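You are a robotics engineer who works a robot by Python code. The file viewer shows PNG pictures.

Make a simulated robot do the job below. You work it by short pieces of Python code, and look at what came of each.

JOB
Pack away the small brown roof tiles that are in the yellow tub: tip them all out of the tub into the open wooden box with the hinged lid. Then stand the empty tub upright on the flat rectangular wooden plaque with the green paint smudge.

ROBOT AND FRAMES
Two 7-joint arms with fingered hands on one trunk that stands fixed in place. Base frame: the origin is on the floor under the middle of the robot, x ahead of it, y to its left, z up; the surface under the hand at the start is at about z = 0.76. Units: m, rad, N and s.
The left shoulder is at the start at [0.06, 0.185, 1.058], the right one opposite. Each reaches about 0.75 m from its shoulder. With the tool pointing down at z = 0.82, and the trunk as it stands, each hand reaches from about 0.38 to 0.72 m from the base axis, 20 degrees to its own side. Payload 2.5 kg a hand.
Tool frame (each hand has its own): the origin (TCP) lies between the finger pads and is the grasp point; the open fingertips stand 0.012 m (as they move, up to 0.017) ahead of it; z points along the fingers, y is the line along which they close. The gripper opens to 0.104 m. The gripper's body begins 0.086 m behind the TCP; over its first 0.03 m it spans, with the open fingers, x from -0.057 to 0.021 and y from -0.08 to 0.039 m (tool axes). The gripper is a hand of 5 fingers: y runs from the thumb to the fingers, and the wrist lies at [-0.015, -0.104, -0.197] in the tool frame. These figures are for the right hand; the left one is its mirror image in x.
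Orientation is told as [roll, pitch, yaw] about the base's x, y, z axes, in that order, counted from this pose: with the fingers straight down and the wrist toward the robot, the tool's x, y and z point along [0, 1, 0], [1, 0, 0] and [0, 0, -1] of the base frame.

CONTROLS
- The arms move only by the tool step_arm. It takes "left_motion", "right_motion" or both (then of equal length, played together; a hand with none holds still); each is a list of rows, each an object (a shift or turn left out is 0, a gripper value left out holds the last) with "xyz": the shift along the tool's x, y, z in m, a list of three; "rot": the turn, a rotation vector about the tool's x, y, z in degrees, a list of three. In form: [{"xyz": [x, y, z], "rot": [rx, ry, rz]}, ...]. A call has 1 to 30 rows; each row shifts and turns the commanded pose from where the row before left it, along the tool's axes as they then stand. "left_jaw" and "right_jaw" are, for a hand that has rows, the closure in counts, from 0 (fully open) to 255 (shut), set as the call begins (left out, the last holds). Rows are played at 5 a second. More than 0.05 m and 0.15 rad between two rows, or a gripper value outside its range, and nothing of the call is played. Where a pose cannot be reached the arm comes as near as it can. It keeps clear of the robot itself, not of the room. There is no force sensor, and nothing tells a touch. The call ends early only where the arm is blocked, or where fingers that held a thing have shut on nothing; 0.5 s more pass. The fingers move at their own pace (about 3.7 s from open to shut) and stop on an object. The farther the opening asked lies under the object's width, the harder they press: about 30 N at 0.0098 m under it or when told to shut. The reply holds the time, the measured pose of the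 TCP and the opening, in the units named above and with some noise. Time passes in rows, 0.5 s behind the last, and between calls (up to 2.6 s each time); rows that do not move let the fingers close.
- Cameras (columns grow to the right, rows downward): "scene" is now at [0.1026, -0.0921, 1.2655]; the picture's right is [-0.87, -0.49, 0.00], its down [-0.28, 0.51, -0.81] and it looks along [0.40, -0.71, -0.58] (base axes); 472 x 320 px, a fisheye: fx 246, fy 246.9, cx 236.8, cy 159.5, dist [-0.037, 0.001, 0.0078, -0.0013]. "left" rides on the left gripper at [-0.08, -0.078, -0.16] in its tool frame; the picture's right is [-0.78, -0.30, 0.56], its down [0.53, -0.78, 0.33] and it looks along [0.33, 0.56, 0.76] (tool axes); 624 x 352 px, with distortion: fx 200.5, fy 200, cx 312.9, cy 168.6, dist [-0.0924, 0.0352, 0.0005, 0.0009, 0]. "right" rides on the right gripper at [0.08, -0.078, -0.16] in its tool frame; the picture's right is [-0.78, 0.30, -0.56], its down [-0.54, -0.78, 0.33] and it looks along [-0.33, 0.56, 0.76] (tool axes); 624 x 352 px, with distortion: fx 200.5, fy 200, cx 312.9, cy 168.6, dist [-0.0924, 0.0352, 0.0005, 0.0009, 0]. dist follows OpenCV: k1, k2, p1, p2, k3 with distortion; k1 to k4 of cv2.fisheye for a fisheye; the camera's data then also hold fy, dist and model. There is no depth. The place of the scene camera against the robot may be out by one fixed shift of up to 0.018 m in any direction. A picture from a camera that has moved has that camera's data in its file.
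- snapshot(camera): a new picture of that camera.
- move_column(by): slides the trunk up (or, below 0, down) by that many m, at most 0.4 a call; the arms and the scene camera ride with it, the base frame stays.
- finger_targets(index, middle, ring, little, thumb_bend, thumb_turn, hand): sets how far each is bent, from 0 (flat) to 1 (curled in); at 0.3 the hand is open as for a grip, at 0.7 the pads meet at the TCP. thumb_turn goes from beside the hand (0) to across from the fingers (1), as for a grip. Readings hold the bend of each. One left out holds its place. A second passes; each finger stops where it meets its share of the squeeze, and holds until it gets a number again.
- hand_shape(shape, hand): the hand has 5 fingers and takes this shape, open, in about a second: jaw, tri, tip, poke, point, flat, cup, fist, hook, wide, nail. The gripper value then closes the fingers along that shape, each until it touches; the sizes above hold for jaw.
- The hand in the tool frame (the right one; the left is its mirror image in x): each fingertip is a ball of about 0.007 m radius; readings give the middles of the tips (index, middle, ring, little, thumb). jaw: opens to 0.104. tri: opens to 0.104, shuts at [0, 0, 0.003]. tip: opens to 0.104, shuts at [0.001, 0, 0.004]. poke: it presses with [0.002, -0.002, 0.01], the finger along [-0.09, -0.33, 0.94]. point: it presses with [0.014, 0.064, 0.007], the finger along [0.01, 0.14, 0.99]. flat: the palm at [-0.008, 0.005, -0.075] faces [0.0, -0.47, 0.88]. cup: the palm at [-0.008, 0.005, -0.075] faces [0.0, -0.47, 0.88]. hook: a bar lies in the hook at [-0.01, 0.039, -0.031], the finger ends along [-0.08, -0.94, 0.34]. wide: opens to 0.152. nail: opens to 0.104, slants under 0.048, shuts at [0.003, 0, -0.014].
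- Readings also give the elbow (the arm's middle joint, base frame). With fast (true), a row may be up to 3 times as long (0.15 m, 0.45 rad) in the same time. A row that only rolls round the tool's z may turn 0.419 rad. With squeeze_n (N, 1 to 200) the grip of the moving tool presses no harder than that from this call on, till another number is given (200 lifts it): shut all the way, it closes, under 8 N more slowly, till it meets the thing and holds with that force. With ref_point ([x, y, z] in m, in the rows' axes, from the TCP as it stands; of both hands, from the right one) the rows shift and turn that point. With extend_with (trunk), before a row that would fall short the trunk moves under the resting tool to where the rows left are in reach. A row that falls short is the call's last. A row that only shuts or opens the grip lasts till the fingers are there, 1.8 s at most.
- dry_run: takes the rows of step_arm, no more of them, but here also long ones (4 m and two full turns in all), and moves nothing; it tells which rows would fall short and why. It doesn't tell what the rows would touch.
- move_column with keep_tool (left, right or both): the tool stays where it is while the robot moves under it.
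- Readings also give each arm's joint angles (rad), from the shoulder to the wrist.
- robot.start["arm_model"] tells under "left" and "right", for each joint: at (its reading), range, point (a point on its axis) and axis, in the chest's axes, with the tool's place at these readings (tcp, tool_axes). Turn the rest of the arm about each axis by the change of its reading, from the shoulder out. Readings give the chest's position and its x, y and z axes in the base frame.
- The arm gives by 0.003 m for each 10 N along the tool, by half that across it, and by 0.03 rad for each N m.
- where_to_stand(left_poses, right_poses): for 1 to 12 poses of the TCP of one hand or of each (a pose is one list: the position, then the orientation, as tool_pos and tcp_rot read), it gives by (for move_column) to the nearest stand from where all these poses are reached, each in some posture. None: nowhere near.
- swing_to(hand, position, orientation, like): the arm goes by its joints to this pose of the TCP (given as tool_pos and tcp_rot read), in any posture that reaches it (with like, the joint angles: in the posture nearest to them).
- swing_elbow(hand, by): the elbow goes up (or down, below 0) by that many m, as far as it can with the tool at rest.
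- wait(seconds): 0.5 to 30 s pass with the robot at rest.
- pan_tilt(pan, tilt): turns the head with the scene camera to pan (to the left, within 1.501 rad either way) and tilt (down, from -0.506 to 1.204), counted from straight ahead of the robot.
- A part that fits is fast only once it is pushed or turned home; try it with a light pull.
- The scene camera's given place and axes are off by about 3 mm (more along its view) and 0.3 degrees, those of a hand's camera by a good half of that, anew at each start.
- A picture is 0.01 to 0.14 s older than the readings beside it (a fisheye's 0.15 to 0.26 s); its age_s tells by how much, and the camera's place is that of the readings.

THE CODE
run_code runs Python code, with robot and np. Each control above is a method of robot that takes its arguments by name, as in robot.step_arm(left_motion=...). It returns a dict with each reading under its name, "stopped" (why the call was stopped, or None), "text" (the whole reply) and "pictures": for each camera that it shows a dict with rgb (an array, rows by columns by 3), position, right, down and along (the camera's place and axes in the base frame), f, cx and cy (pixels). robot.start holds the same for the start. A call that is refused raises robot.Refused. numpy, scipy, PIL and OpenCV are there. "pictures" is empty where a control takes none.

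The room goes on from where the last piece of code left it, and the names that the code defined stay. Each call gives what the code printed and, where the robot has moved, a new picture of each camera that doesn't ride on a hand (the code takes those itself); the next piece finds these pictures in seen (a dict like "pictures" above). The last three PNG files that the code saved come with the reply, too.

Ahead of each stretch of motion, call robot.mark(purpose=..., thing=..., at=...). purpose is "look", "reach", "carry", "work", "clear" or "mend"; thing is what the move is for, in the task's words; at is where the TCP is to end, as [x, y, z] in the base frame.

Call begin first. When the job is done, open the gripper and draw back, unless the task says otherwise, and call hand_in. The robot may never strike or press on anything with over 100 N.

Request:
begin()

```text
The code runs in /workdir/runs/start0.
time: 0.0
left_tool_pos: [0.3833, -0.0163, 1.1333]
left_tcp_rot: [-0.002, 0.001, 0.001]
left_width: 0.1036
left_shape: jaw
left_bend: [0.3, 0.3, 0.3, 0.3, 0.3, 0.97]
left_fingertips: [[-0.0059, 0.0588, 0.0032], [0.0106, 0.0591, 0.004], [0.0281, 0.0599, 0.0005], [0.0429, 0.0577, -0.0189], [-0.0007, -0.0591, 0.0015]]
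left_joint angles: [2.251, 0.26, -1.29, 1.611, 1.616, -1.857, 1.365]
left_elbow: [0.265, 0.2356, 1.2289]
right_tool_pos: [0.2851, -0.4058, 1.1079]
right_tcp_rot: [0.001, 0.002, -0.001]
right_width: 0.1039
right_shape: jaw
right_bend: [0.3, 0.3, 0.3, 0.3, 0.3, 0.97]
right_fingertips: [[0.0063, 0.058, 0.003], [-0.0113, 0.0592, 0.0036], [-0.0275, 0.0586, -0.0009], [-0.0433, 0.0566, -0.0192], [0.0003, -0.0591, 0.002]]
right_joint angles: [0.927, 2.004, -0.175, 1.785, 2.002, -1.604, 0.122]
right_elbow: [-0.0158, -0.4322, 1.141]
trunk travel left (down, up): [-0.613, 0.237]
chest position: [0.0017, -0.0023, 1.0578]
chest axes: [[1.0, 0.0, -0.0022], [0.0, 1.0, 0.002], [0.0022, -0.002, 1.0]]
head pan, tilt: [-1.063, 0.616]
at 0 s; pictures: scene
```

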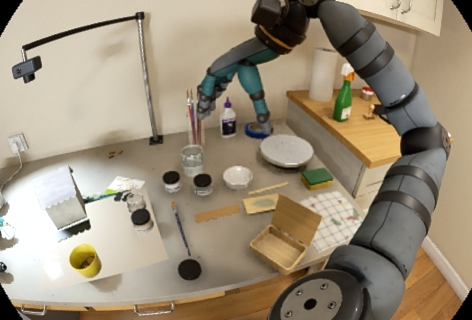

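```python
import json
from PIL import Image
print(robot.start.keys())
for k,v in robot.start.items():
    if k not in ('pictures','text'): print(k, v)
p=robot.start['pictures']['scene']
print({k:v for k,v in p.items() if k!='rgb'})
Image.fromarray(p['rgb']).resize((1416,960),Image.LANCZOS).save('s0.png')
print([m for m in dir(robot) if not m.startswith('_')])
for c in ['left','right']:
    r=robot.snapshot(camera=c)
    q=r['pictures'][c]
    print({k:v for k,v in q.items() if k!='rgb'})
    Image.fromarray(q['rgb']).resize((1248,704),Image.LANCZOS).save(c+'0.png')
    globals()['P0'+c]=q
```

```text
dict_keys(['stopped', 'text', 'time', 'left_tool_pos', 'left_tcp_rot', 'left_width', 'left_shape', 'left_bend', 'left_fingertips', 'left_joint angles', 'left_elbow', 'right_tool_pos', 'right_tcp_rot', 'right_width', 'right_shape', 'right_bend', 'right_fingertips', 'right_joint angles', 'right_elbow', 'trunk travel left (down, up)', 'chest position', 'chest axes', 'head pan, tilt', 'pictures', 'arm_model'])
stopped None
time 0.0
left_tool_pos [0.3833, -0.0163, 1.1333]
left_tcp_rot [-0.002, 0.001, 0.001]
left_width 0.1036
left_shape jaw
left_bend [0.3, 0.3, 0.3, 0.3, 0.3, 0.97]
left_fingertips [[-0.0059, 0.0588, 0.0032], [0.0106, 0.0591, 0.004], [0.0281, 0.0599, 0.0005], [0.0429, 0.0577, -0.0189], [-0.0007, -0.0591, 0.0015]]
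left_joint angles [2.251, 0.26, -1.29, 1.611, 1.616, -1.857, 1.365]
left_elbow [0.265, 0.2356, 1.2289]
right_tool_pos [0.2851, -0.4058, 1.1079]
right_tcp_rot [0.001, 0.002, -0.001]
right_width 0.1039
right_shape jaw
right_bend [0.3, 0.3, 0.3, 0.3, 0.3, 0.97]
right_fingertips [[0.0063, 0.058, 0.003], [-0.0113, 0.0592, 0.0036], [-0.0275, 0.0586, -0.0009], [-0.0433, 0.0566, -0.0192], [0.0003, -0.0591, 0.002]]
right_joint angles [0.927, 2.004, -0.175, 1.785, 2.002, -1.604, 0.122]
right_elbow [-0.0158, -0.4322, 1.141]
trunk travel left (down, up) [-0.613, 0.237]
chest position [0.0017, -0.0023, 1.0578]
chest axes [[1.0, 0.0, -0.0022], [0.0, 1.0, 0.002], [0.0022, -0.002, 1.0]]
head pan, tilt [-1.063, 0.616]
arm_model {'left': {'at': [2.25095, 0.25953, -1.29015, 1.61059, 1.61617, -1.85738, 1.36502], 'range': [[-1.15192, 2.96706], [-0.40143, 2.56563], [-2.56563, 2.56563], [0.03491, 2.51327], [-2.86234, 2.86234], [-2.00713, 2.00713], [-3.00197, 3.00197]], 'point': [[0.0577, 0.1269, -0.0002], [0.0577, 0.1871, -0.0003], [0.1185, 0.208, 0.049], [0.2606, 0.2382, 0.1716], [0.2745, 0.1661, 0.2124], [0.2722, 0.0035, 0.2727], [0.3055, 0.0034, 0.2289]], 'axis': [[0.0, -1.0, 0.002], [-0.6305, 0.0016, 0.7761], [-0.7502, -0.2578, -0.6089], [0.661, -0.2691, -0.7004], [0.0131, 0.9375, -0.3478], [-0.7794, -0.2083, -0.5909], [-0.6045, 0.0024, 0.7966]], 'slides': [False, False, False, False, False, False, False], 'tcp': [0.3774, -0.0121, 0.0759], 'tool_axes': [[-0.0018, 1.0, -0.0044], [1.0, 0.0018, 0.0034], [0.0034, -0.0044, -1.0]]}, 'right': {'at': [0.92747, 2.00294, -0.17471, 1.78634, 2.00259, -1.60326, 0.1227], 'range': [[-1.15192, 2.96706], [-0.40143, 2.56563], [-2.56563, 2.56563], [0.03491, 2.51327], [-2.86234, 2.86234], [-2.00713, 2.00713], [-3.00197, 3.00197]], 'point': [[0.0577, -0.1227,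 0.0003], [0.0577, -0.1829, 0.0005], [0.0305, -0.2564, 0.0209], [-0.0186, -0.4293, 0.0825], [0.0407, -0.4372, 0.1414], [0.1744, -0.4157, 0.2498], [0.2076, -0.4158, 0.2059]], 'axis': [[0.0, -1.0, 0.002], [-0.5981, -0.0016, -0.8015], [-0.3357, -0.9075, 0.2523], [-0.6127, 0.4138, 0.6733], [0.7707, 0.1243, 0.625], [0.0976, -0.9922, 0.077], [0.6044, -0.0024, -0.7967]], 'slides': [False, False, False, False, False, False, False], 'tcp': [0.2795, -0.4013, 0.0528], 'tool_axes': [[-0.0001, 1.0, -0.0031], [1.0, 0.0001, 0.0032], [0.0032, -0.0031, -1.0]]}}
{'position': array([ 0.1026, -0.0921,  1.2655]), 'right': array([-0.8737, -0.4865,  0.0009]), 'down': array([-0.283 ,  0.5068, -0.8143]), 'along': array([ 0.3956, -0.7117, -0.5805]), 'f': 246.0, 'cx': 236.8, 'cy': 159.5, 'fy': 246.9, 'dist': array([-0.037 ,  0.001 ,  0.0078, -0.0013]), 'model': 'fisheye', 'age_s': 0.185}
['Refused', 'start']
{'position': array([ 0.3046, -0.0971,  1.2911]), 'right': array([-0.2942, -0.7768, -0.5569]), 'down': array([-0.7787,  0.5327, -0.3315]), 'along': array([ 0.5542,  0.3362, -0.7616]), 'f': 200.5, 'cx': 312.9, 'cy': 168.6, 'fy': 200.0, 'dist': array([-0.0924,  0.0352,  0.0005,  0.0009,  0.    ]), 'model': 'radial', 'age_s': 0.028}
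{'position': array([ 0.2081, -0.3258,  1.269 ]), 'right': array([ 0.2954, -0.7761,  0.5572]), 'down': array([-0.7768, -0.5346, -0.3327]), 'along': array([ 0.5561, -0.3346, -0.7608]), 'f': 200.5, 'cx': 312.9, 'cy': 168.6, 'fy': 200.0, 'dist': array([-0.0924,  0.0352,  0.0005,  0.0009,  0.    ]), 'model': 'radial', 'age_s': 0.056}
at 0 s; pictures: s0.png, left0.png, right0.png
```

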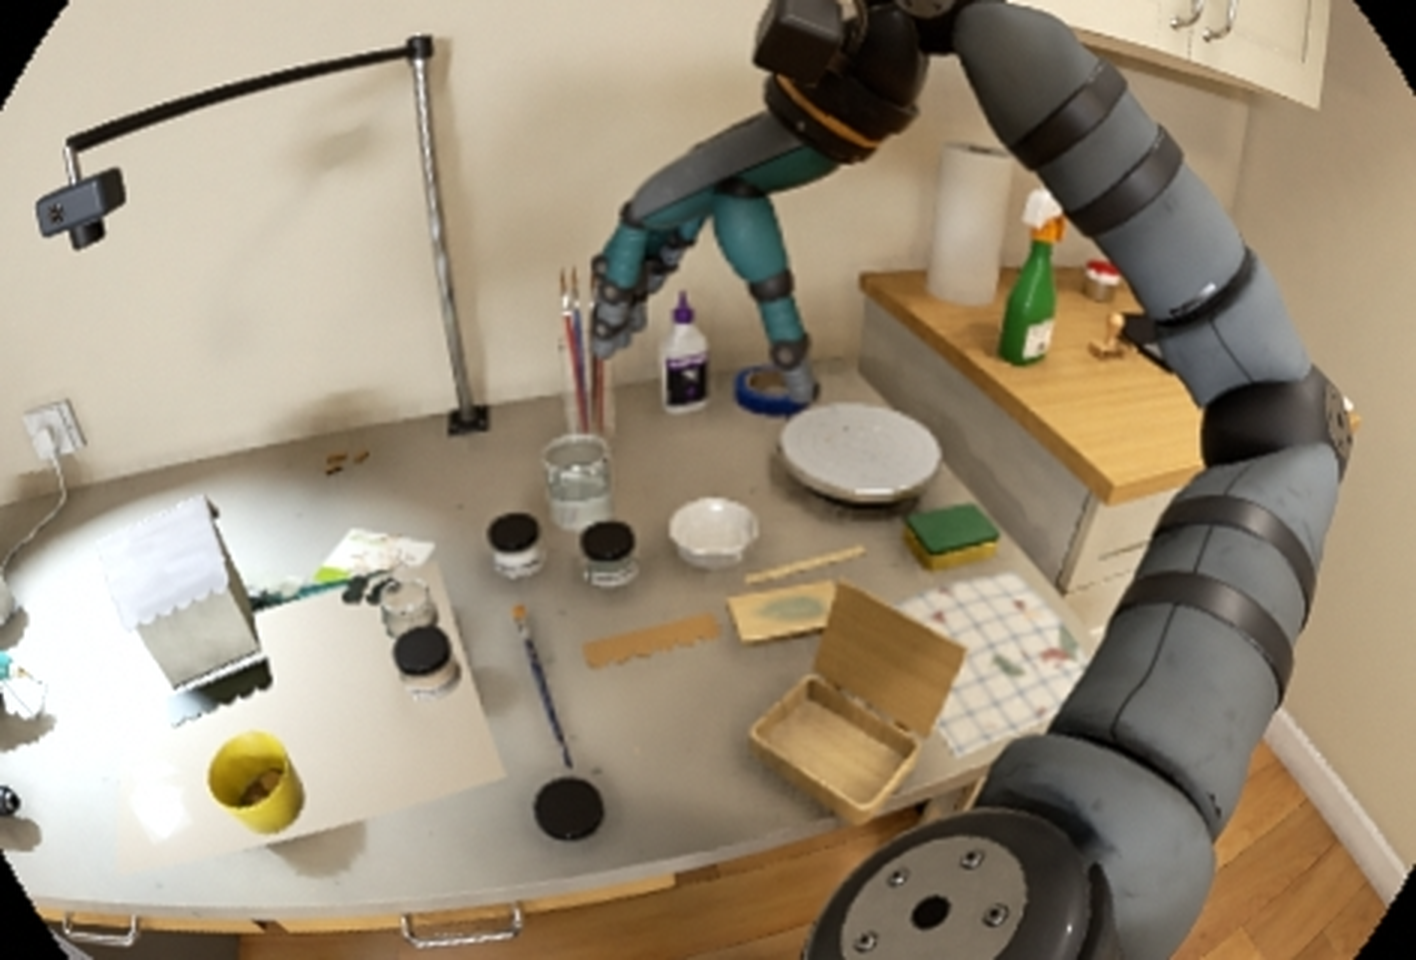

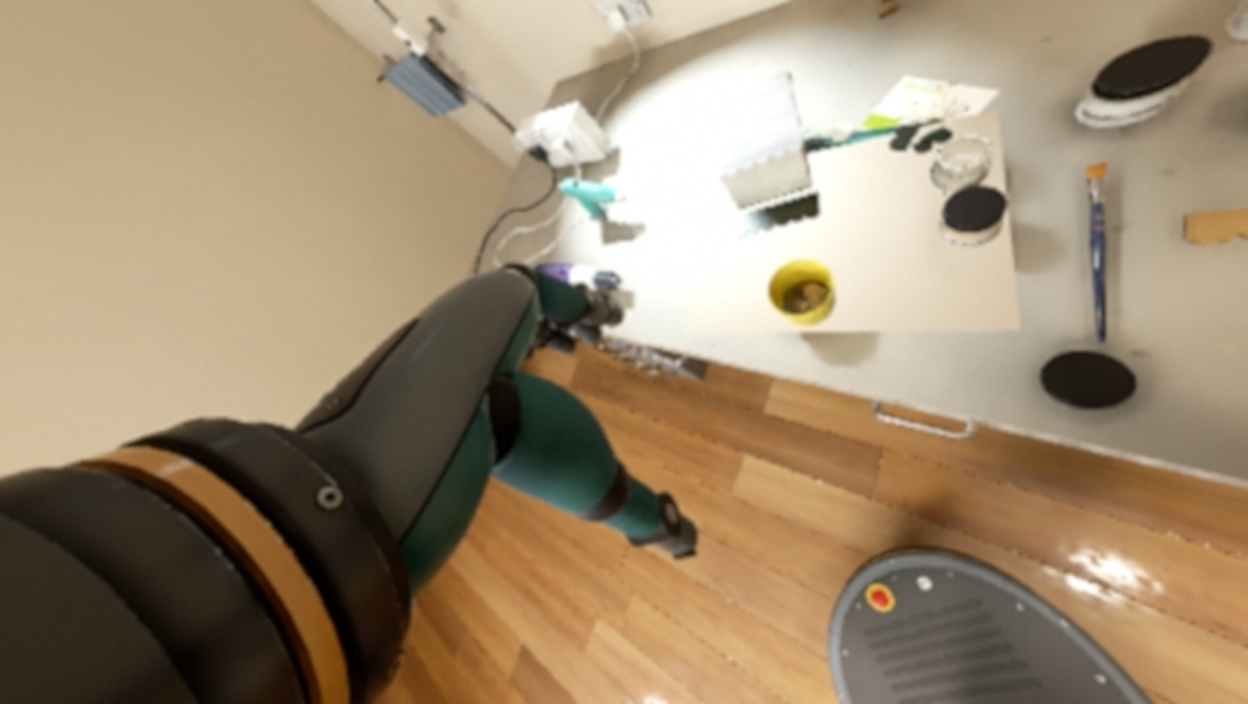

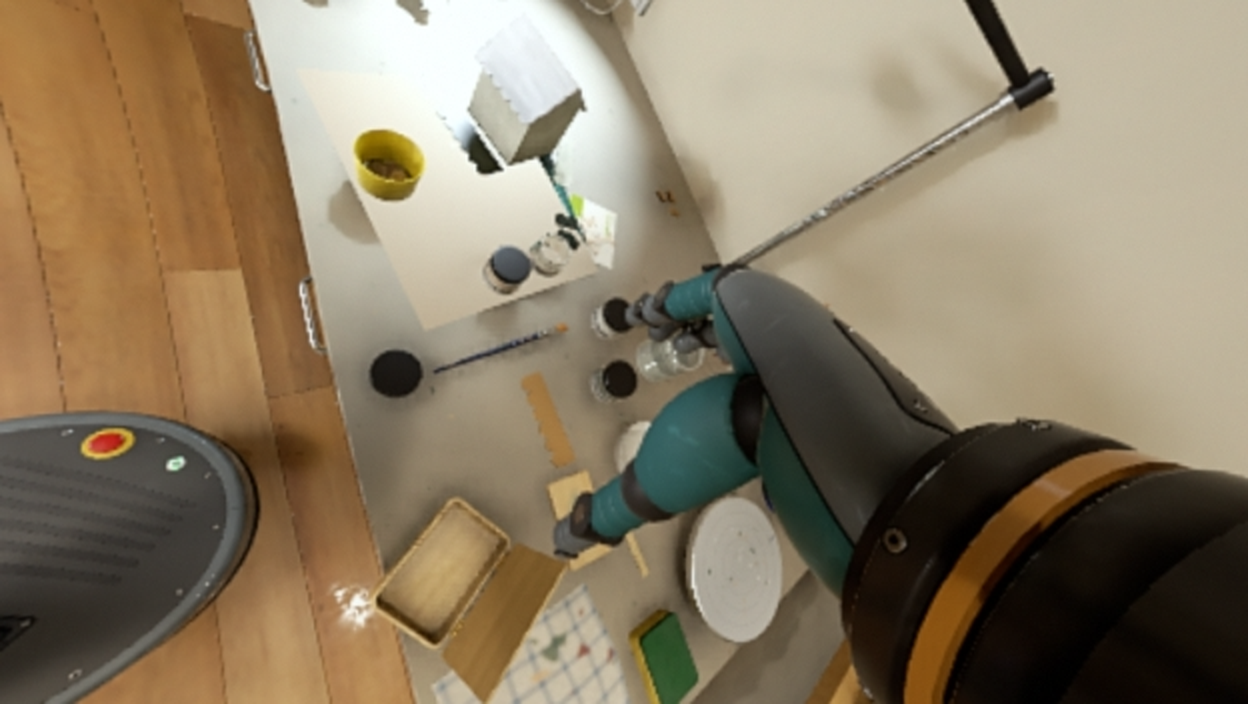

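```python
import cv2
from scipy.spatial.transform import Rotation as Rot
from scipy.optimize import least_squares
from PIL import ImageDraw
def Kof(p): return np.array([[p['f'],0,p['cx']],[0,p.get('fy',p['f']),p['cy']],[0,0,1.]])
def Rof(p):
    M=np.array([p['right'],p['down'],p['along']],float); u,s,vt=np.linalg.svd(M); return u@vt
def ray(p,uv):
    uv=np.array(uv,float).reshape(-1,1,2)
    if p['model']=='fisheye': n=cv2.fisheye.undistortPoints(uv,Kof(p),np.array(p['dist'],float))
    else: n=cv2.undistortPointsIter(uv,Kof(p),np.array(p['dist'],float),None,None,(3,100,1e-9))
    n=n.reshape(-1,2); d=np.c_[n,np.ones(len(n))]@Rof(p)
    d/=np.linalg.norm(d,axis=1)[:,None]
    return d if len(d)>1 else d[0]
def proj(p,X):
    X=np.array(X,float).reshape(-1,3); c=(X-p['position'])@Rof(p).T
    if p['model']=='fisheye': uv,_=cv2.fisheye.projectPoints(c.reshape(-1,1,3),np.zeros(3),np.zeros(3),Kof(p),np.array(p['dist'],float))
    else: uv,_=cv2.projectPoints(c.reshape(-1,1,3),np.zeros(3),np.zeros(3),Kof(p),np.array(p['dist'],float))
    return uv.reshape(-1,2)
def onz(p,uv,z):
    d=ray(p,uv); o=np.array(p['position'])
    if d.ndim==1: return o+d*(z-o[2])/d[2]
    return o+d*((z-o[2])/d[:,2])[:,None]
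def tri(obs):
    A=np.zeros((3,3));b=np.zeros(3)
    for p,uv in obs:
        d=ray(p,uv);M=np.eye(3)-np.outer(d,d);A+=M;b+=M@p['position']
    X=np.linalg.solve(A,b)
    return X,[np.round(proj(p,X)[0]-uv,1) for p,uv in obs]
def crop(p,box,s,name,pts=None,lines=None,grid=10):
    x0,y0,x1,y1=box
    im=Image.fromarray(p['rgb']).crop(box).resize(((x1-x0)*s,(y1-y0)*s),Image.BICUBIC)
    d=ImageDraw.Draw(im)
    T=lambda u,v:((u-x0+.5)*s,(v-y0+.5)*s)
    if grid:
        for x in range((x0//grid+1)*grid,x1,grid):
            a=T(x,0)[0]; d.line([(a,0),(a,8)],fill=(255,0,0)); d.text((a+2,8),str(x),fill=(255,0,0))
        for y in range((y0//grid+1)*grid,y1,grid):
            a=T(0,y)[1]; d.line([(0,a),(8,a)],fill=(255,0,0)); d.text((10,a-5),str(y),fill=(255,0,0))
        for x in range((x0//grid+1)*grid,x1,grid):
            for y in range((y0//grid+1)*grid,y1,grid):
                a,b=T(x,y); d.ellipse([a-1,b-1,a+1,b+1],fill=(0,0,255))
    if pts is not None:
        for u,v in proj(p,pts):
            a,b=T(u,v); d.ellipse([a-2,b-2,a+2,b+2],fill=(255,0,255))
    if lines is not None:
        for L in lines:
            d.line([T(u,v) for u,v in proj(p,L)],fill=(255,0,0),width=1)
    if name: im.save(name)
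    return im
S0=robot.start['pictures']['scene']
crop(S0,(230,180,340,285),10,'a.png')
crop(P0right,(175,225,325,352),8,'b.png')
ims=[crop(S0,(60,235,110,285),12,None),crop(P0left,(376,120,426,170),12,None),crop(P0right,(170,57,220,107),12,None)]
W=Image.new('RGB',(1800,600))
for i,m in enumerate(ims): W.paste(m,(600*i,0))
W.save('c.png')
```

```text
at 0 s; pictures: a.png, b.png, c.png
```

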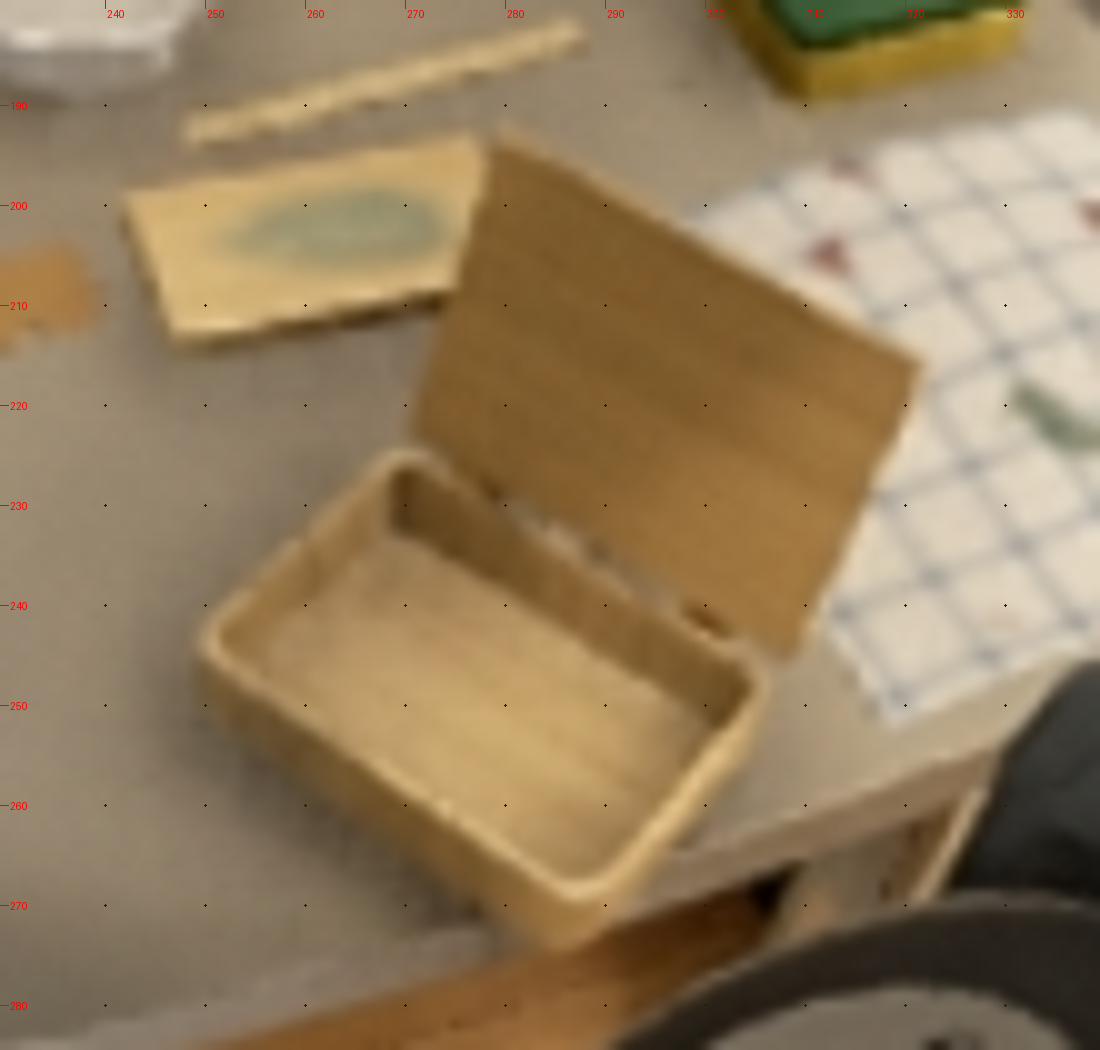

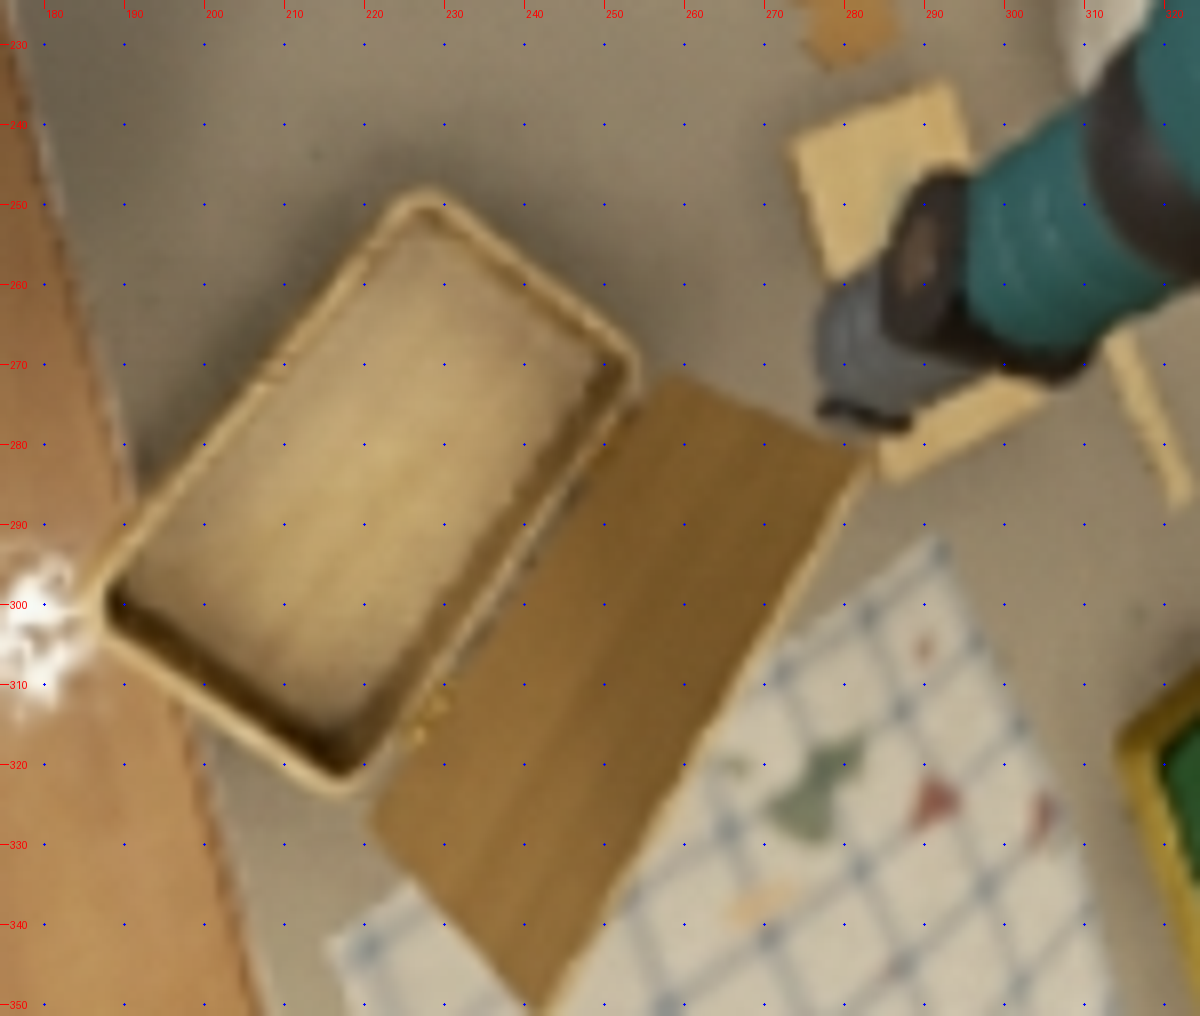

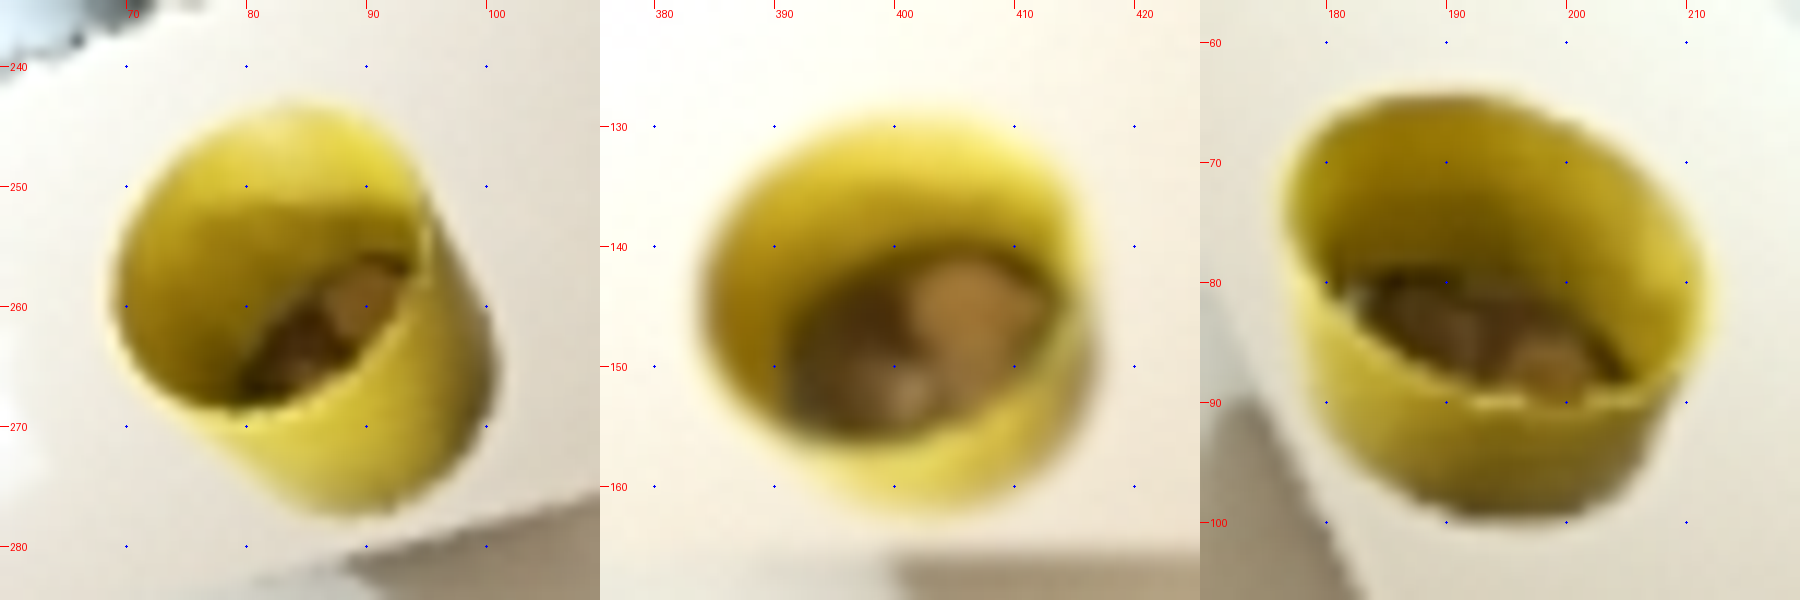

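```python
def avgshot(c,n=4):
    ps=[robot.snapshot(camera=c)['pictures'][c] for i in range(n)]
    q=dict(ps[0]); q['rgb']=np.mean([p['rgb'].astype(float) for p in ps],0).round().astype(np.uint8)
    for k in ['position','right','down','along']: q[k]=np.mean([p[k] for p in ps],0)
    return q
L0=avgshot('left');R0=avgshot('right');S0=avgshot('scene')
for q in (L0,R0,S0): print(q['position'],q['along'])
s=lambda u,v:np.array([(u+.5)/3-.5,(v+.5)/3-.5]); h=lambda u,v:np.array([(u+.5)/2-.5,(v+.5)/2-.5])
F={'paper':(s(505,777),h(1019,329),h(425,330)),'blacklid':(s(569,807),h(1088,379),h(395,373)),'tip':(s(519,606),h(1096,165),h(567,327)),'end':(s(570,765),h(1102,339),h(434,372)),'jar':(s(421,648),h(974,207),h(511,264)),
'tubrim':((81.8,256.2),(399.5,143),(194.2,77.3))}
for k,(a,b,c) in F.items():
    print(k,'LR',*tri([(L0,b),(R0,c)])); print('   all',*tri([(S0,a),(L0,b),(R0,c)]))
G={'A':((249.8,243.8),(227.5,248.5)),'B':((270,224.7),(254,270)),'C':((306,247.5),(217,323.5)),'D':((287.5,269),(186,300.5)),'lid1':((279,193.5),(283,281)),'lid2':((321.5,216),(242,352)),
'pl1':((241.7,199),(293,234.5)),'pl2':((247,213),(273.2,242.5)),'cloth':((318.5,251.7),(215,342))}
for k,(a,c) in G.items(): print(k,*tri([(S0,a),(R0,c)]))
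```

```text
[ 0.3046 -0.0971  1.2911] [ 0.5542  0.3362 -0.7616]
[ 0.2081 -0.3258  1.269 ] [ 0.5561 -0.3346 -0.7608]
[ 0.1026 -0.0921  1.2655] [ 0.3956 -0.7117 -0.5805]
paper LR [ 0.4115609  -0.2889973   0.76240047] [array([-0.1, -0.4]), array([-0.3,  0.2])]
   all [ 0.41584611 -0.28986245  0.73542671] [array([-1. , -3.6]), array([-4. ,  2.2]), array([-0.7,  2.7])]
blacklid LR [ 0.34392114 -0.29093787  0.77460946] [array([-0.1, -0.4]), array([-0.3,  0.2])]
   all [ 0.34528866 -0.29165352  0.74863084] [array([-0.9, -3.6]), array([-5.5,  2.2]), array([-0.7,  2.7])]
tip LR [ 0.52710085 -0.44840205  0.76670663] [array([-0. , -0.8]), array([-0.5,  0.3])]
   all [ 0.53633218 -0.45666409  0.74002293] [array([-1. , -3.2]), array([-4.7,  2.7]), array([-1. ,  2.5])]
end LR [ 0.37039915 -0.32615009  0.76601673] [array([-0. , -0.1]), array([-0.,  0.])]
   all [ 0.37282465 -0.32864014  0.74044855] [array([-1. , -3.3]), array([-5.1,  2.5]), array([-0.4,  2.4])]
jar LR [ 0.53563699 -0.33049575  0.80967668] [array([-0. , -0.2]), array([-0.2,  0.1])]
   all [ 0.54497813 -0.33335224  0.78504771] [array([-1.1, -3.8]), array([-3.2,  2.9]), array([-0.7,  2.6])]
tubrim LR [ 0.56355352 -0.13368467  0.81694868] [array([0. , 0.1]), array([ 0.1, -0. ])]
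   all [ 0.5740482  -0.12885311  0.79227968] [array([-1.7, -3.7]), array([-1.7,  2.3]), array([-0.1,  3.1])]
A [ 0.25402626 -0.42590127  0.74151095] [array([-1.4, -0.1]), array([-0.2,  1.6])]
B [ 0.23383701 -0.50782525  0.74298876] [array([-1.4, -0. ]), array([-0.1,  1.6])]
C [ 0.11523073 -0.477104    0.74570585] [array([-0.5,  0.1]), array([-0. ,  0.8])]
D [ 0.13575213 -0.39815535  0.74380431] [array([-0.6,  0. ]), array([-0.1,  0.9])]
lid1 [ 0.23273389 -0.55009004  0.82621968] [array([-0.7,  0. ]), array([0. , 0.9])]
lid2 [ 0.10491164 -0.51276011  0.83830053] [array([ 0.2, -0. ]), array([-0. , -0.3])]
pl1 [ 0.36510252 -0.58838     0.71165432] [array([-1.3, -0.2]), array([-0.1,  1.4])]
pl2 [ 0.31764633 -0.53492411  0.72153148] [array([-1.1, -0.1]), array([-0.1,  1.2])]
cloth [ 0.07918885 -0.4987247   0.71722169] [array([-0.6,  0.1]), array([-0.1,  1. ])]
at 0 s; pictures: none, as the robot has not moved
```

```python
def adj(p,dp,dr):
    q=dict(p); R=Rot.from_rotvec(dr).as_matrix(); q['position']=np.array(p['position'])+dp
    for k in ['right','down','along']: q[k]=R@p[k]
    return q
obs=[];names=list(F)+list(G);X0=[]
for k in F:
    a,b,c=F[k]; i=names.index(k); obs+=[(0,i,a),(1,i,b),(2,i,c)]; X0.append(tri([(L0,b),(R0,c)])[0])
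for k in G:
    a,c=G[k]; i=names.index(k); obs+=[(0,i,a),(2,i,c)]; X0.append(tri([(S0,a),(R0,c)])[0])
def res(x):
    cams=[adj(p,x[6*j:6*j+3],x[6*j+3:6*j+6]) for j,p in enumerate((S0,L0,R0))]
    X=x[18:].reshape(-1,3); r=[]
    for j,i,uv in obs: r+=list((proj(cams[j],X[i])[0]-uv)/0.5)
    r+=list(x[0:3]/0.012)+list(x[3:6]/0.005)+list(x[6:9]/0.002)+list(x[9:12]/0.004)+list(x[12:15]/0.002)+list(x[15:18]/0.004)
    z=[X[names.index(k)][2] for k in ['paper','cloth']]
    r+=[(z[0]-z[1]+0.001)/0.002,(z[0]-0.76)/0.005]
    z=np.array([X[names.index(k)][2] for k in 'ABCD']); r+=list((z-z.mean())/0.001)
    r+=[(X[names.index('pl1')][2]-X[names.index('pl2')][2])/0.001]
    return np.array(r)
sol=least_squares(res,np.r_[np.zeros(18),np.ravel(X0)])
x=sol.x; np.set_printoptions(precision=4,suppress=True,linewidth=160)
print(sol.cost, x[:18].reshape(3,6))
for k,X in zip(names,x[18:].reshape(-1,3)): print(k,X)
S0a,L0a,R0a=[adj(p,x[6*j:6*j+3],x[6*j+3:6*j+6]) for j,p in enumerate((S0,L0,R0))]
def topdown(p,z,xr=(0,0.9),yr=(-0.85,0.15),res=0.001):
    xs=np.arange(xr[1],xr[0],-res); ys=np.arange(yr[1],yr[0],-res)
    XX,YY=np.meshgrid(xs,ys,indexing='ij'); P=np.c_[XX.ravel(),YY.ravel(),np.full(XX.size,z)]
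    uv=proj(p,P).astype(np.float32); uv[((P-p['position'])@p['along'])<0.02]=-10
    im=cv2.remap(p['rgb'],uv[:,0].reshape(XX.shape),uv[:,1].reshape(XX.shape),cv2.INTER_CUBIC)
    im=Image.fromarray(im); d=ImageDraw.Draw(im); g=0.1 if res>0.0006 else 0.02
    for xx in np.arange(np.ceil(xr[0]/g)*g,xr[1],g): a=(xr[1]-xx)/res; d.line([(0,a),(im.size[0],a)],fill=(0,90,255)); d.text((2,a),'x%.2f'%xx,fill=(255,0,0))
    for yy in np.arange(np.ceil(yr[0]/g)*g,yr[1],g): a=(yr[1]-yy)/res; d.line([(a,0),(a,im.size[1])],fill=(0,90,255)); d.text((a+2,2),'y%.2f'%yy,fill=(255,0,0))
    return im
topdown(S0a,0.76).save('a.png'); topdown(R0a,0.76).save('b.png')
```

```text
7.491888599428893 [[ 0.008  -0.0099  0.0142  0.0016 -0.004  -0.0001]
 [-0.0002  0.0005 -0.     -0.0007 -0.0003  0.0004]
 [-0.     -0.0003 -0.0004  0.0002  0.0021 -0.0006]]
paper [ 0.4114 -0.2891  0.7603]
blacklid [ 0.3436 -0.2912  0.7722]
tip [ 0.5277 -0.4497  0.7635]
end [ 0.3703 -0.3267  0.7641]
jar [ 0.5364 -0.3312  0.8069]
tubrim [ 0.5643 -0.1336  0.8146]
A [ 0.2516 -0.4156  0.7887]
B [ 0.2331 -0.4914  0.789 ]
C [ 0.123  -0.4643  0.789 ]
D [ 0.1423 -0.3909  0.7886]
lid1 [ 0.2306 -0.5249  0.8742]
lid2 [ 0.1139 -0.4947  0.88  ]
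pl1 [ 0.3497 -0.5577  0.7728]
pl2 [ 0.3093 -0.5144  0.7729]
cloth [ 0.0897 -0.4846  0.7618]
at 0 s; pictures: a.png, b.png
```

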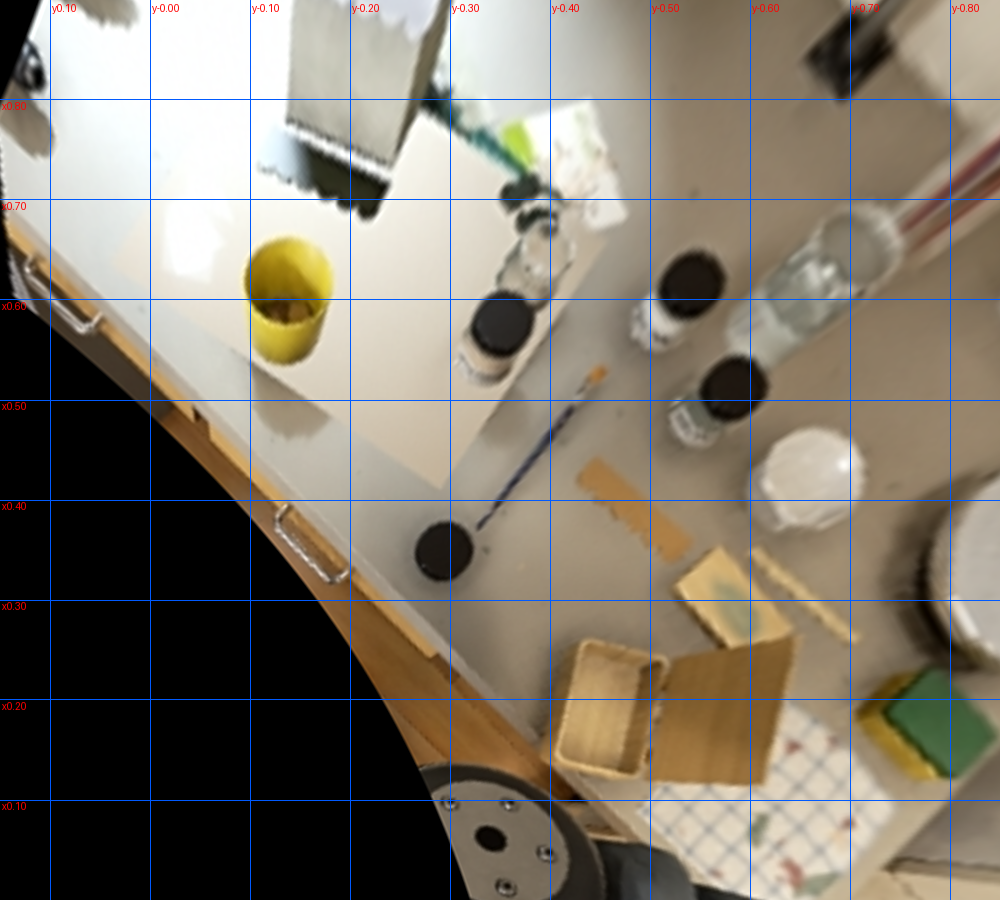

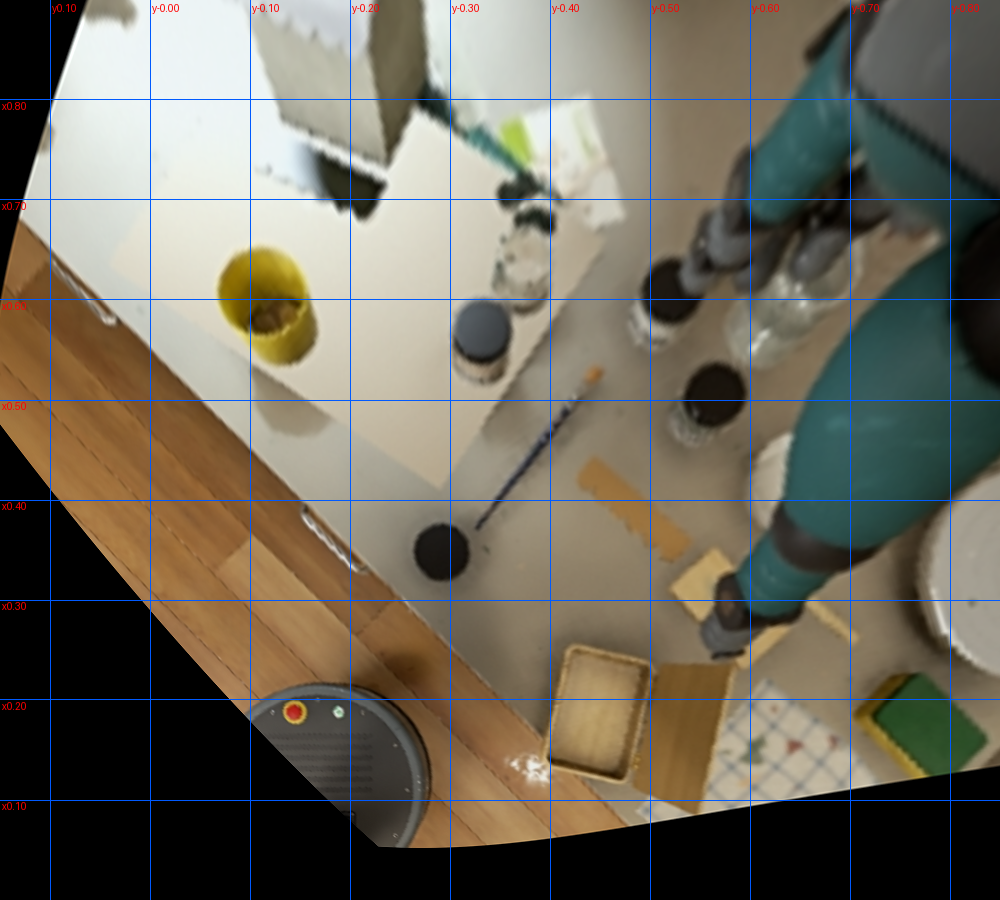

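```python
def cpx(box,s,pts,off=0): return np.array([[(u-off)/s+box[0]-.5,v/s+box[1]-.5] for u,v in pts])
rimS=cpx((60,235),12,[(110,295),(130,215),(200,133),(290,100),(370,118),(425,200),(415,285),(350,375),(240,420),(150,385)])
rimL=cpx((376,120),12,[(697,295),(730,205),(820,133),(920,110),(1020,135),(1078,240),(1050,345),(970,415),(850,452),(740,405)],600)
rimR=cpx((170,57),12,[(1283,210),(1320,125),(1400,94),(1500,97),(1630,160),(1712,285),(1685,375),(1570,408),(1420,380),(1320,300)],1200)
botS=cpx((60,235),12,[(290,500),(350,520),(430,495),(485,430),(500,370)])
botL=cpx((376,120),12,[(840,500),(920,520),(1010,490),(1080,420),(1100,350)],600)
botR=cpx((170,57),12,[(1340,440),(1420,510),(1520,532),(1600,512),(1645,465)],1200)
def rs(x):
    r=[]
    for p,a,b in ((S0a,rimS,botS),(L0a,rimL,botL),(R0a,rimR,botR)):
        r+=list(np.linalg.norm(onz(p,a,x[2])[:,:2]-x[:2],axis=1)-x[3])
        r+=list(np.linalg.norm(onz(p,b,0.761)[:,:2]-x[:2],axis=1)-x[4])
    return np.array(r)
so=least_squares(rs,[.564,-.133,.815,.038,.034]); print(so.x,np.std(so.fun)); TUB=so.x
def circ(c,r,n=40): a=np.linspace(0,2*np.pi,n); return np.c_[c[0]+r*np.cos(a),c[1]+r*np.sin(a),np.full(n,c[2])]
ln=[circ(TUB[:3],TUB[3]),circ([TUB[0],TUB[1],.761],TUB[4])]
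ims=[crop(S0a,(60,235,110,285),12,None,lines=ln),crop(L0a,(376,120,426,170),12,None,lines=ln),crop(R0a,(170,57,220,107),12,None,lines=ln)]
W=Image.new('RGB',(1800,600))
for i,m in enumerate(ims): W.paste(m,(600*i,0))
W.save('c.png')
def side(ims,name):
    W=Image.new('RGB',(sum(m.size[0] for m in ims),max(m.size[1] for m in ims)));o=0
    for m in ims: W.paste(m,(o,0)); o+=m.size[0]
    W.save(name)
side([topdown(p,0.789,(0.08,0.3),(-0.56,-0.35),0.0003) for p in (S0a,R0a)],'a.png')
side([topdown(p,0.769,(0.2,0.42),(-0.7,-0.48),0.0003) for p in (S0a,R0a)],'b.png')
```

```text
[ 0.568  -0.1339  0.8123  0.0402  0.0346] 0.0009422973139192793
at 0 s; pictures: c.png, a.png, b.png
```

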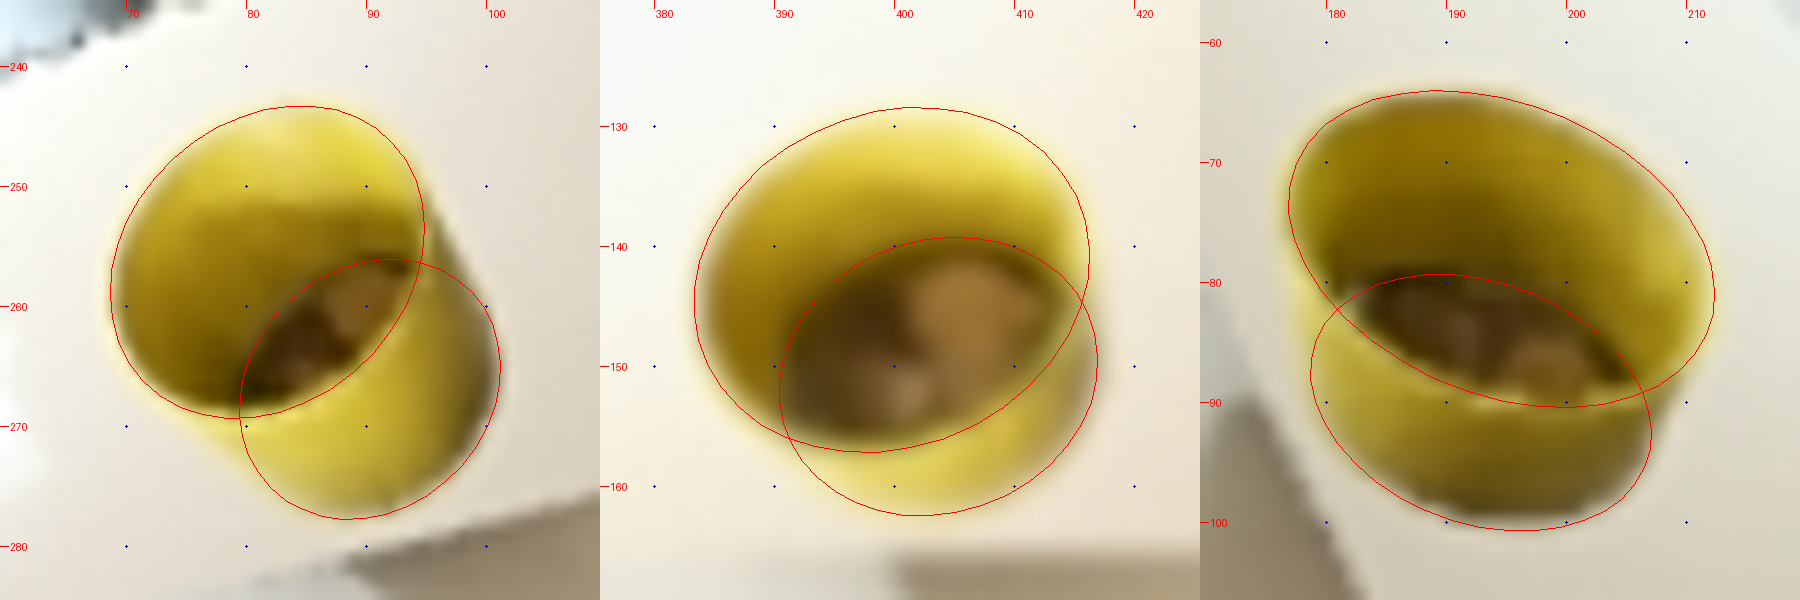

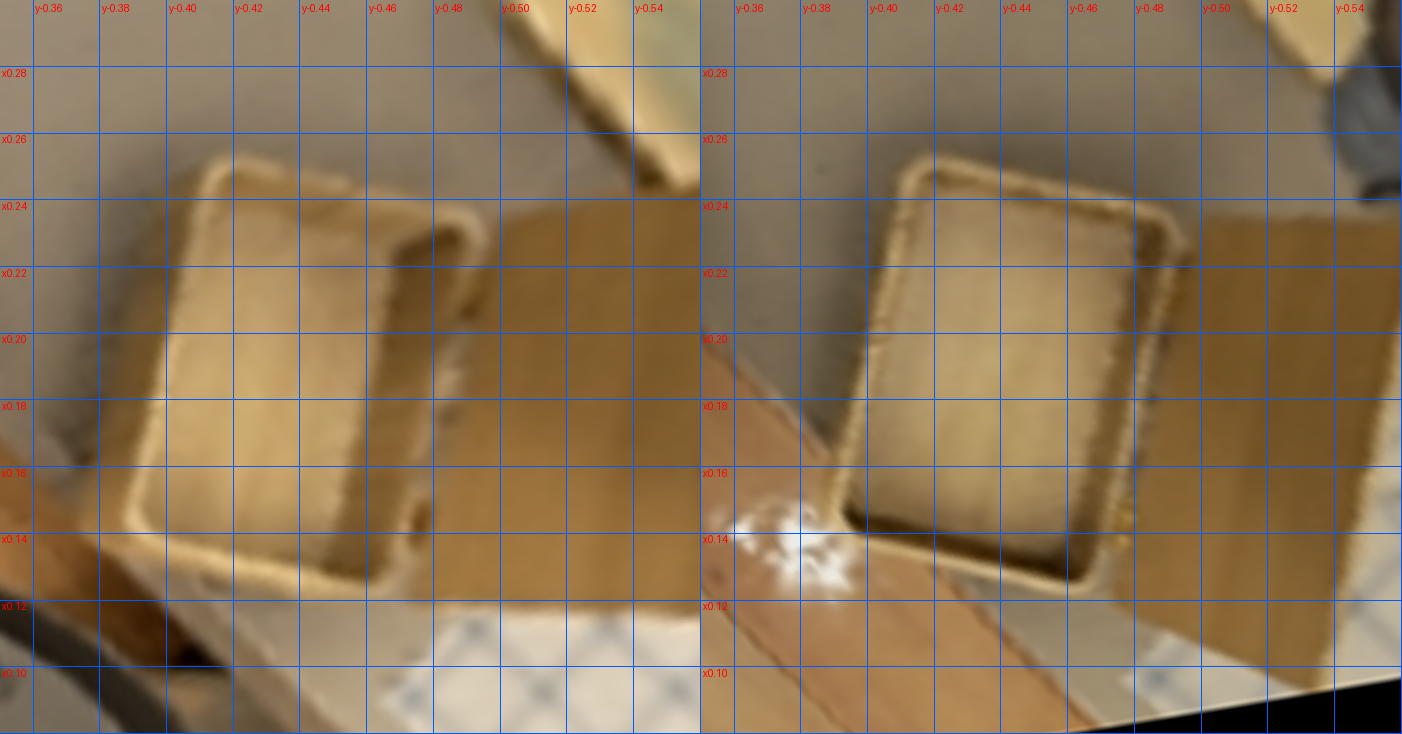

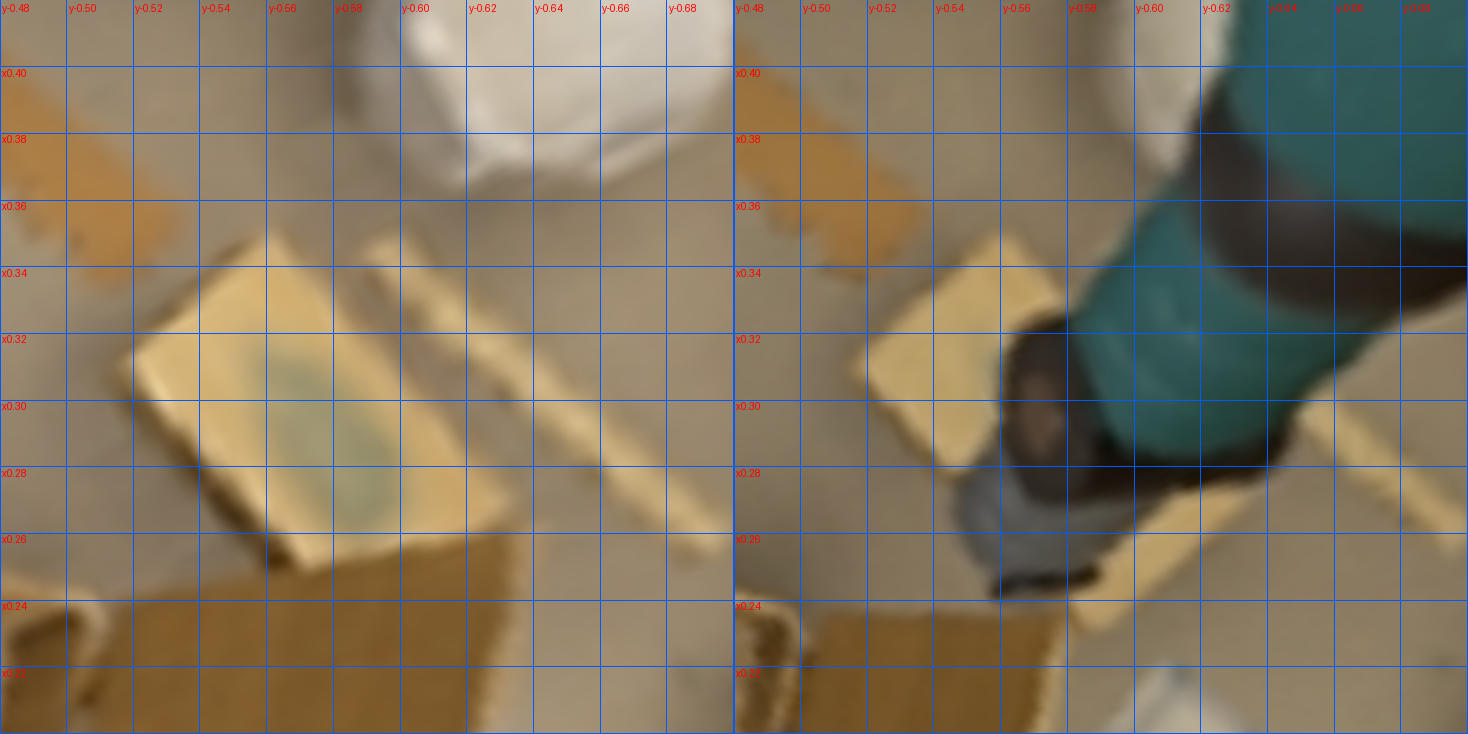

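```python
RB=np.array([[0,1,0],[1,0,0],[0,0,-1.]]).T
def rpy2R(r): return Rot.from_euler('xyz',r).as_matrix()@RB
def R2rpy(R): return Rot.from_matrix(R@RB.T).as_euler('xyz')
AM=robot.start['arm_model']['right']
q0=np.array(AM['at']);QR=np.array(AM['range']);PT=np.array(AM['point']);AX=np.array(AM['axis']);AX/=np.linalg.norm(AX,axis=1)[:,None]
CH=np.array(robot.start['chest position']);CA=np.array(robot.start['chest axes']).T
def rod(a,t):
    K=np.array([[0,-a[2],a[1]],[a[2],0,-a[0]],[-a[1],a[0],0]]); return np.eye(3)+np.sin(t)*K+(1-np.cos(t))*K@K
def fk(q,dz=0):
    R=np.eye(3);t=np.zeros(3);pts=[];axs=[]
    for i in range(7):
        pts.append(R@PT[i]+t);axs.append(R@AX[i]); Ri=rod(AX[i],q[i]-q0[i]); t=t+R@(PT[i]-Ri@PT[i]); R=R@Ri
    p=R@np.array(AM['tcp'])+t; Rt=R@np.array(AM['tool_axes']).T
    c=CH+[0,0,dz]
    return CA@p+c,CA@Rt,np.array(pts)@CA.T+c,np.array(axs)@CA.T
p,R,pts,axs=fk(q0); print(p,R2rpy(R)); print(pts); print((pts-p)@R); print(axs@R)
p0=np.array(robot.start['right_tool_pos']);Rt0=rpy2R(robot.start['right_tcp_rot'])
# back-project scene pixels on the tool's plane x=const
def ontool(p,uv,xc):
    d=ray(p,uv)@Rt0;o=(p['position']-p0)@Rt0; return o+d*(xc-o[0])/d[0]
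for n,uv,xc in [('idx tip',s(606,345),.006),('idx dip',s(607,305),.007),('idx pip',s(618,280),.008),('idx mcp',s(635,215),.01),('th tip',s(800,388),0),('th ip',s(789,352),0),('th mcp',s(770,285),0),('th base',s(735,192),0),('flange',s(842,110),-.015),('cam',s(795,35),.08)]: print(n,ontool(S0a,uv,xc))
tips=np.array(robot.start['right_fingertips'])@Rt0.T+p0
crop(S0a,(180,0,340,150),7,'a.png',pts=np.r_[tips,[R0['position']],pts[4:]])
crop(R0a,(260,110,480,300),5,'b.png',pts=tips)
```

```text
[ 0.2813 -0.4037  1.1092] [-0.0011 -0.001   0.0001]
[[ 0.0594 -0.125   1.0577]
 [ 0.0594 -0.1852  1.0578]
 [ 0.0322 -0.2587  1.0781]
 [-0.0167 -0.4318  1.1395]
 [ 0.0427 -0.4398  1.1982]
 [ 0.1766 -0.4185  1.3064]
 [ 0.2098 -0.4185  1.2624]]
[[ 0.2788 -0.2219  0.0509]
 [ 0.2186 -0.2219  0.0509]
 [ 0.145  -0.2491  0.0307]
 [-0.0281 -0.298  -0.0306]
 [-0.0361 -0.2385 -0.0893]
 [-0.015  -0.1045 -0.1973]
 [-0.015  -0.0714 -0.1533]]
[[-1.     -0.0001  0.0011]
 [ 0.0009 -0.6006  0.7995]
 [-0.9083 -0.335  -0.2506]
 [ 0.4118 -0.6105 -0.6766]
 [ 0.1223  0.7727 -0.6229]
 [-0.9925  0.0978 -0.0736]
 [ 0.      0.6018  0.7986]]
idx tip [0.006  0.0596 0.002 ]
idx dip [ 0.007   0.0561 -0.0233]
idx pip [ 0.008   0.0468 -0.0396]
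idx mcp [ 0.01    0.0326 -0.0774]
th tip [ 0.     -0.0554  0.0028]
th ip [ 0.     -0.0484 -0.0155]
th mcp [-0.     -0.037  -0.0485]
th base [ 0.     -0.0178 -0.0923]
flange [-0.015  -0.0634 -0.1349]
cam [ 0.08   -0.0802 -0.1696]
at 0 s; pictures: a.png, b.png
```

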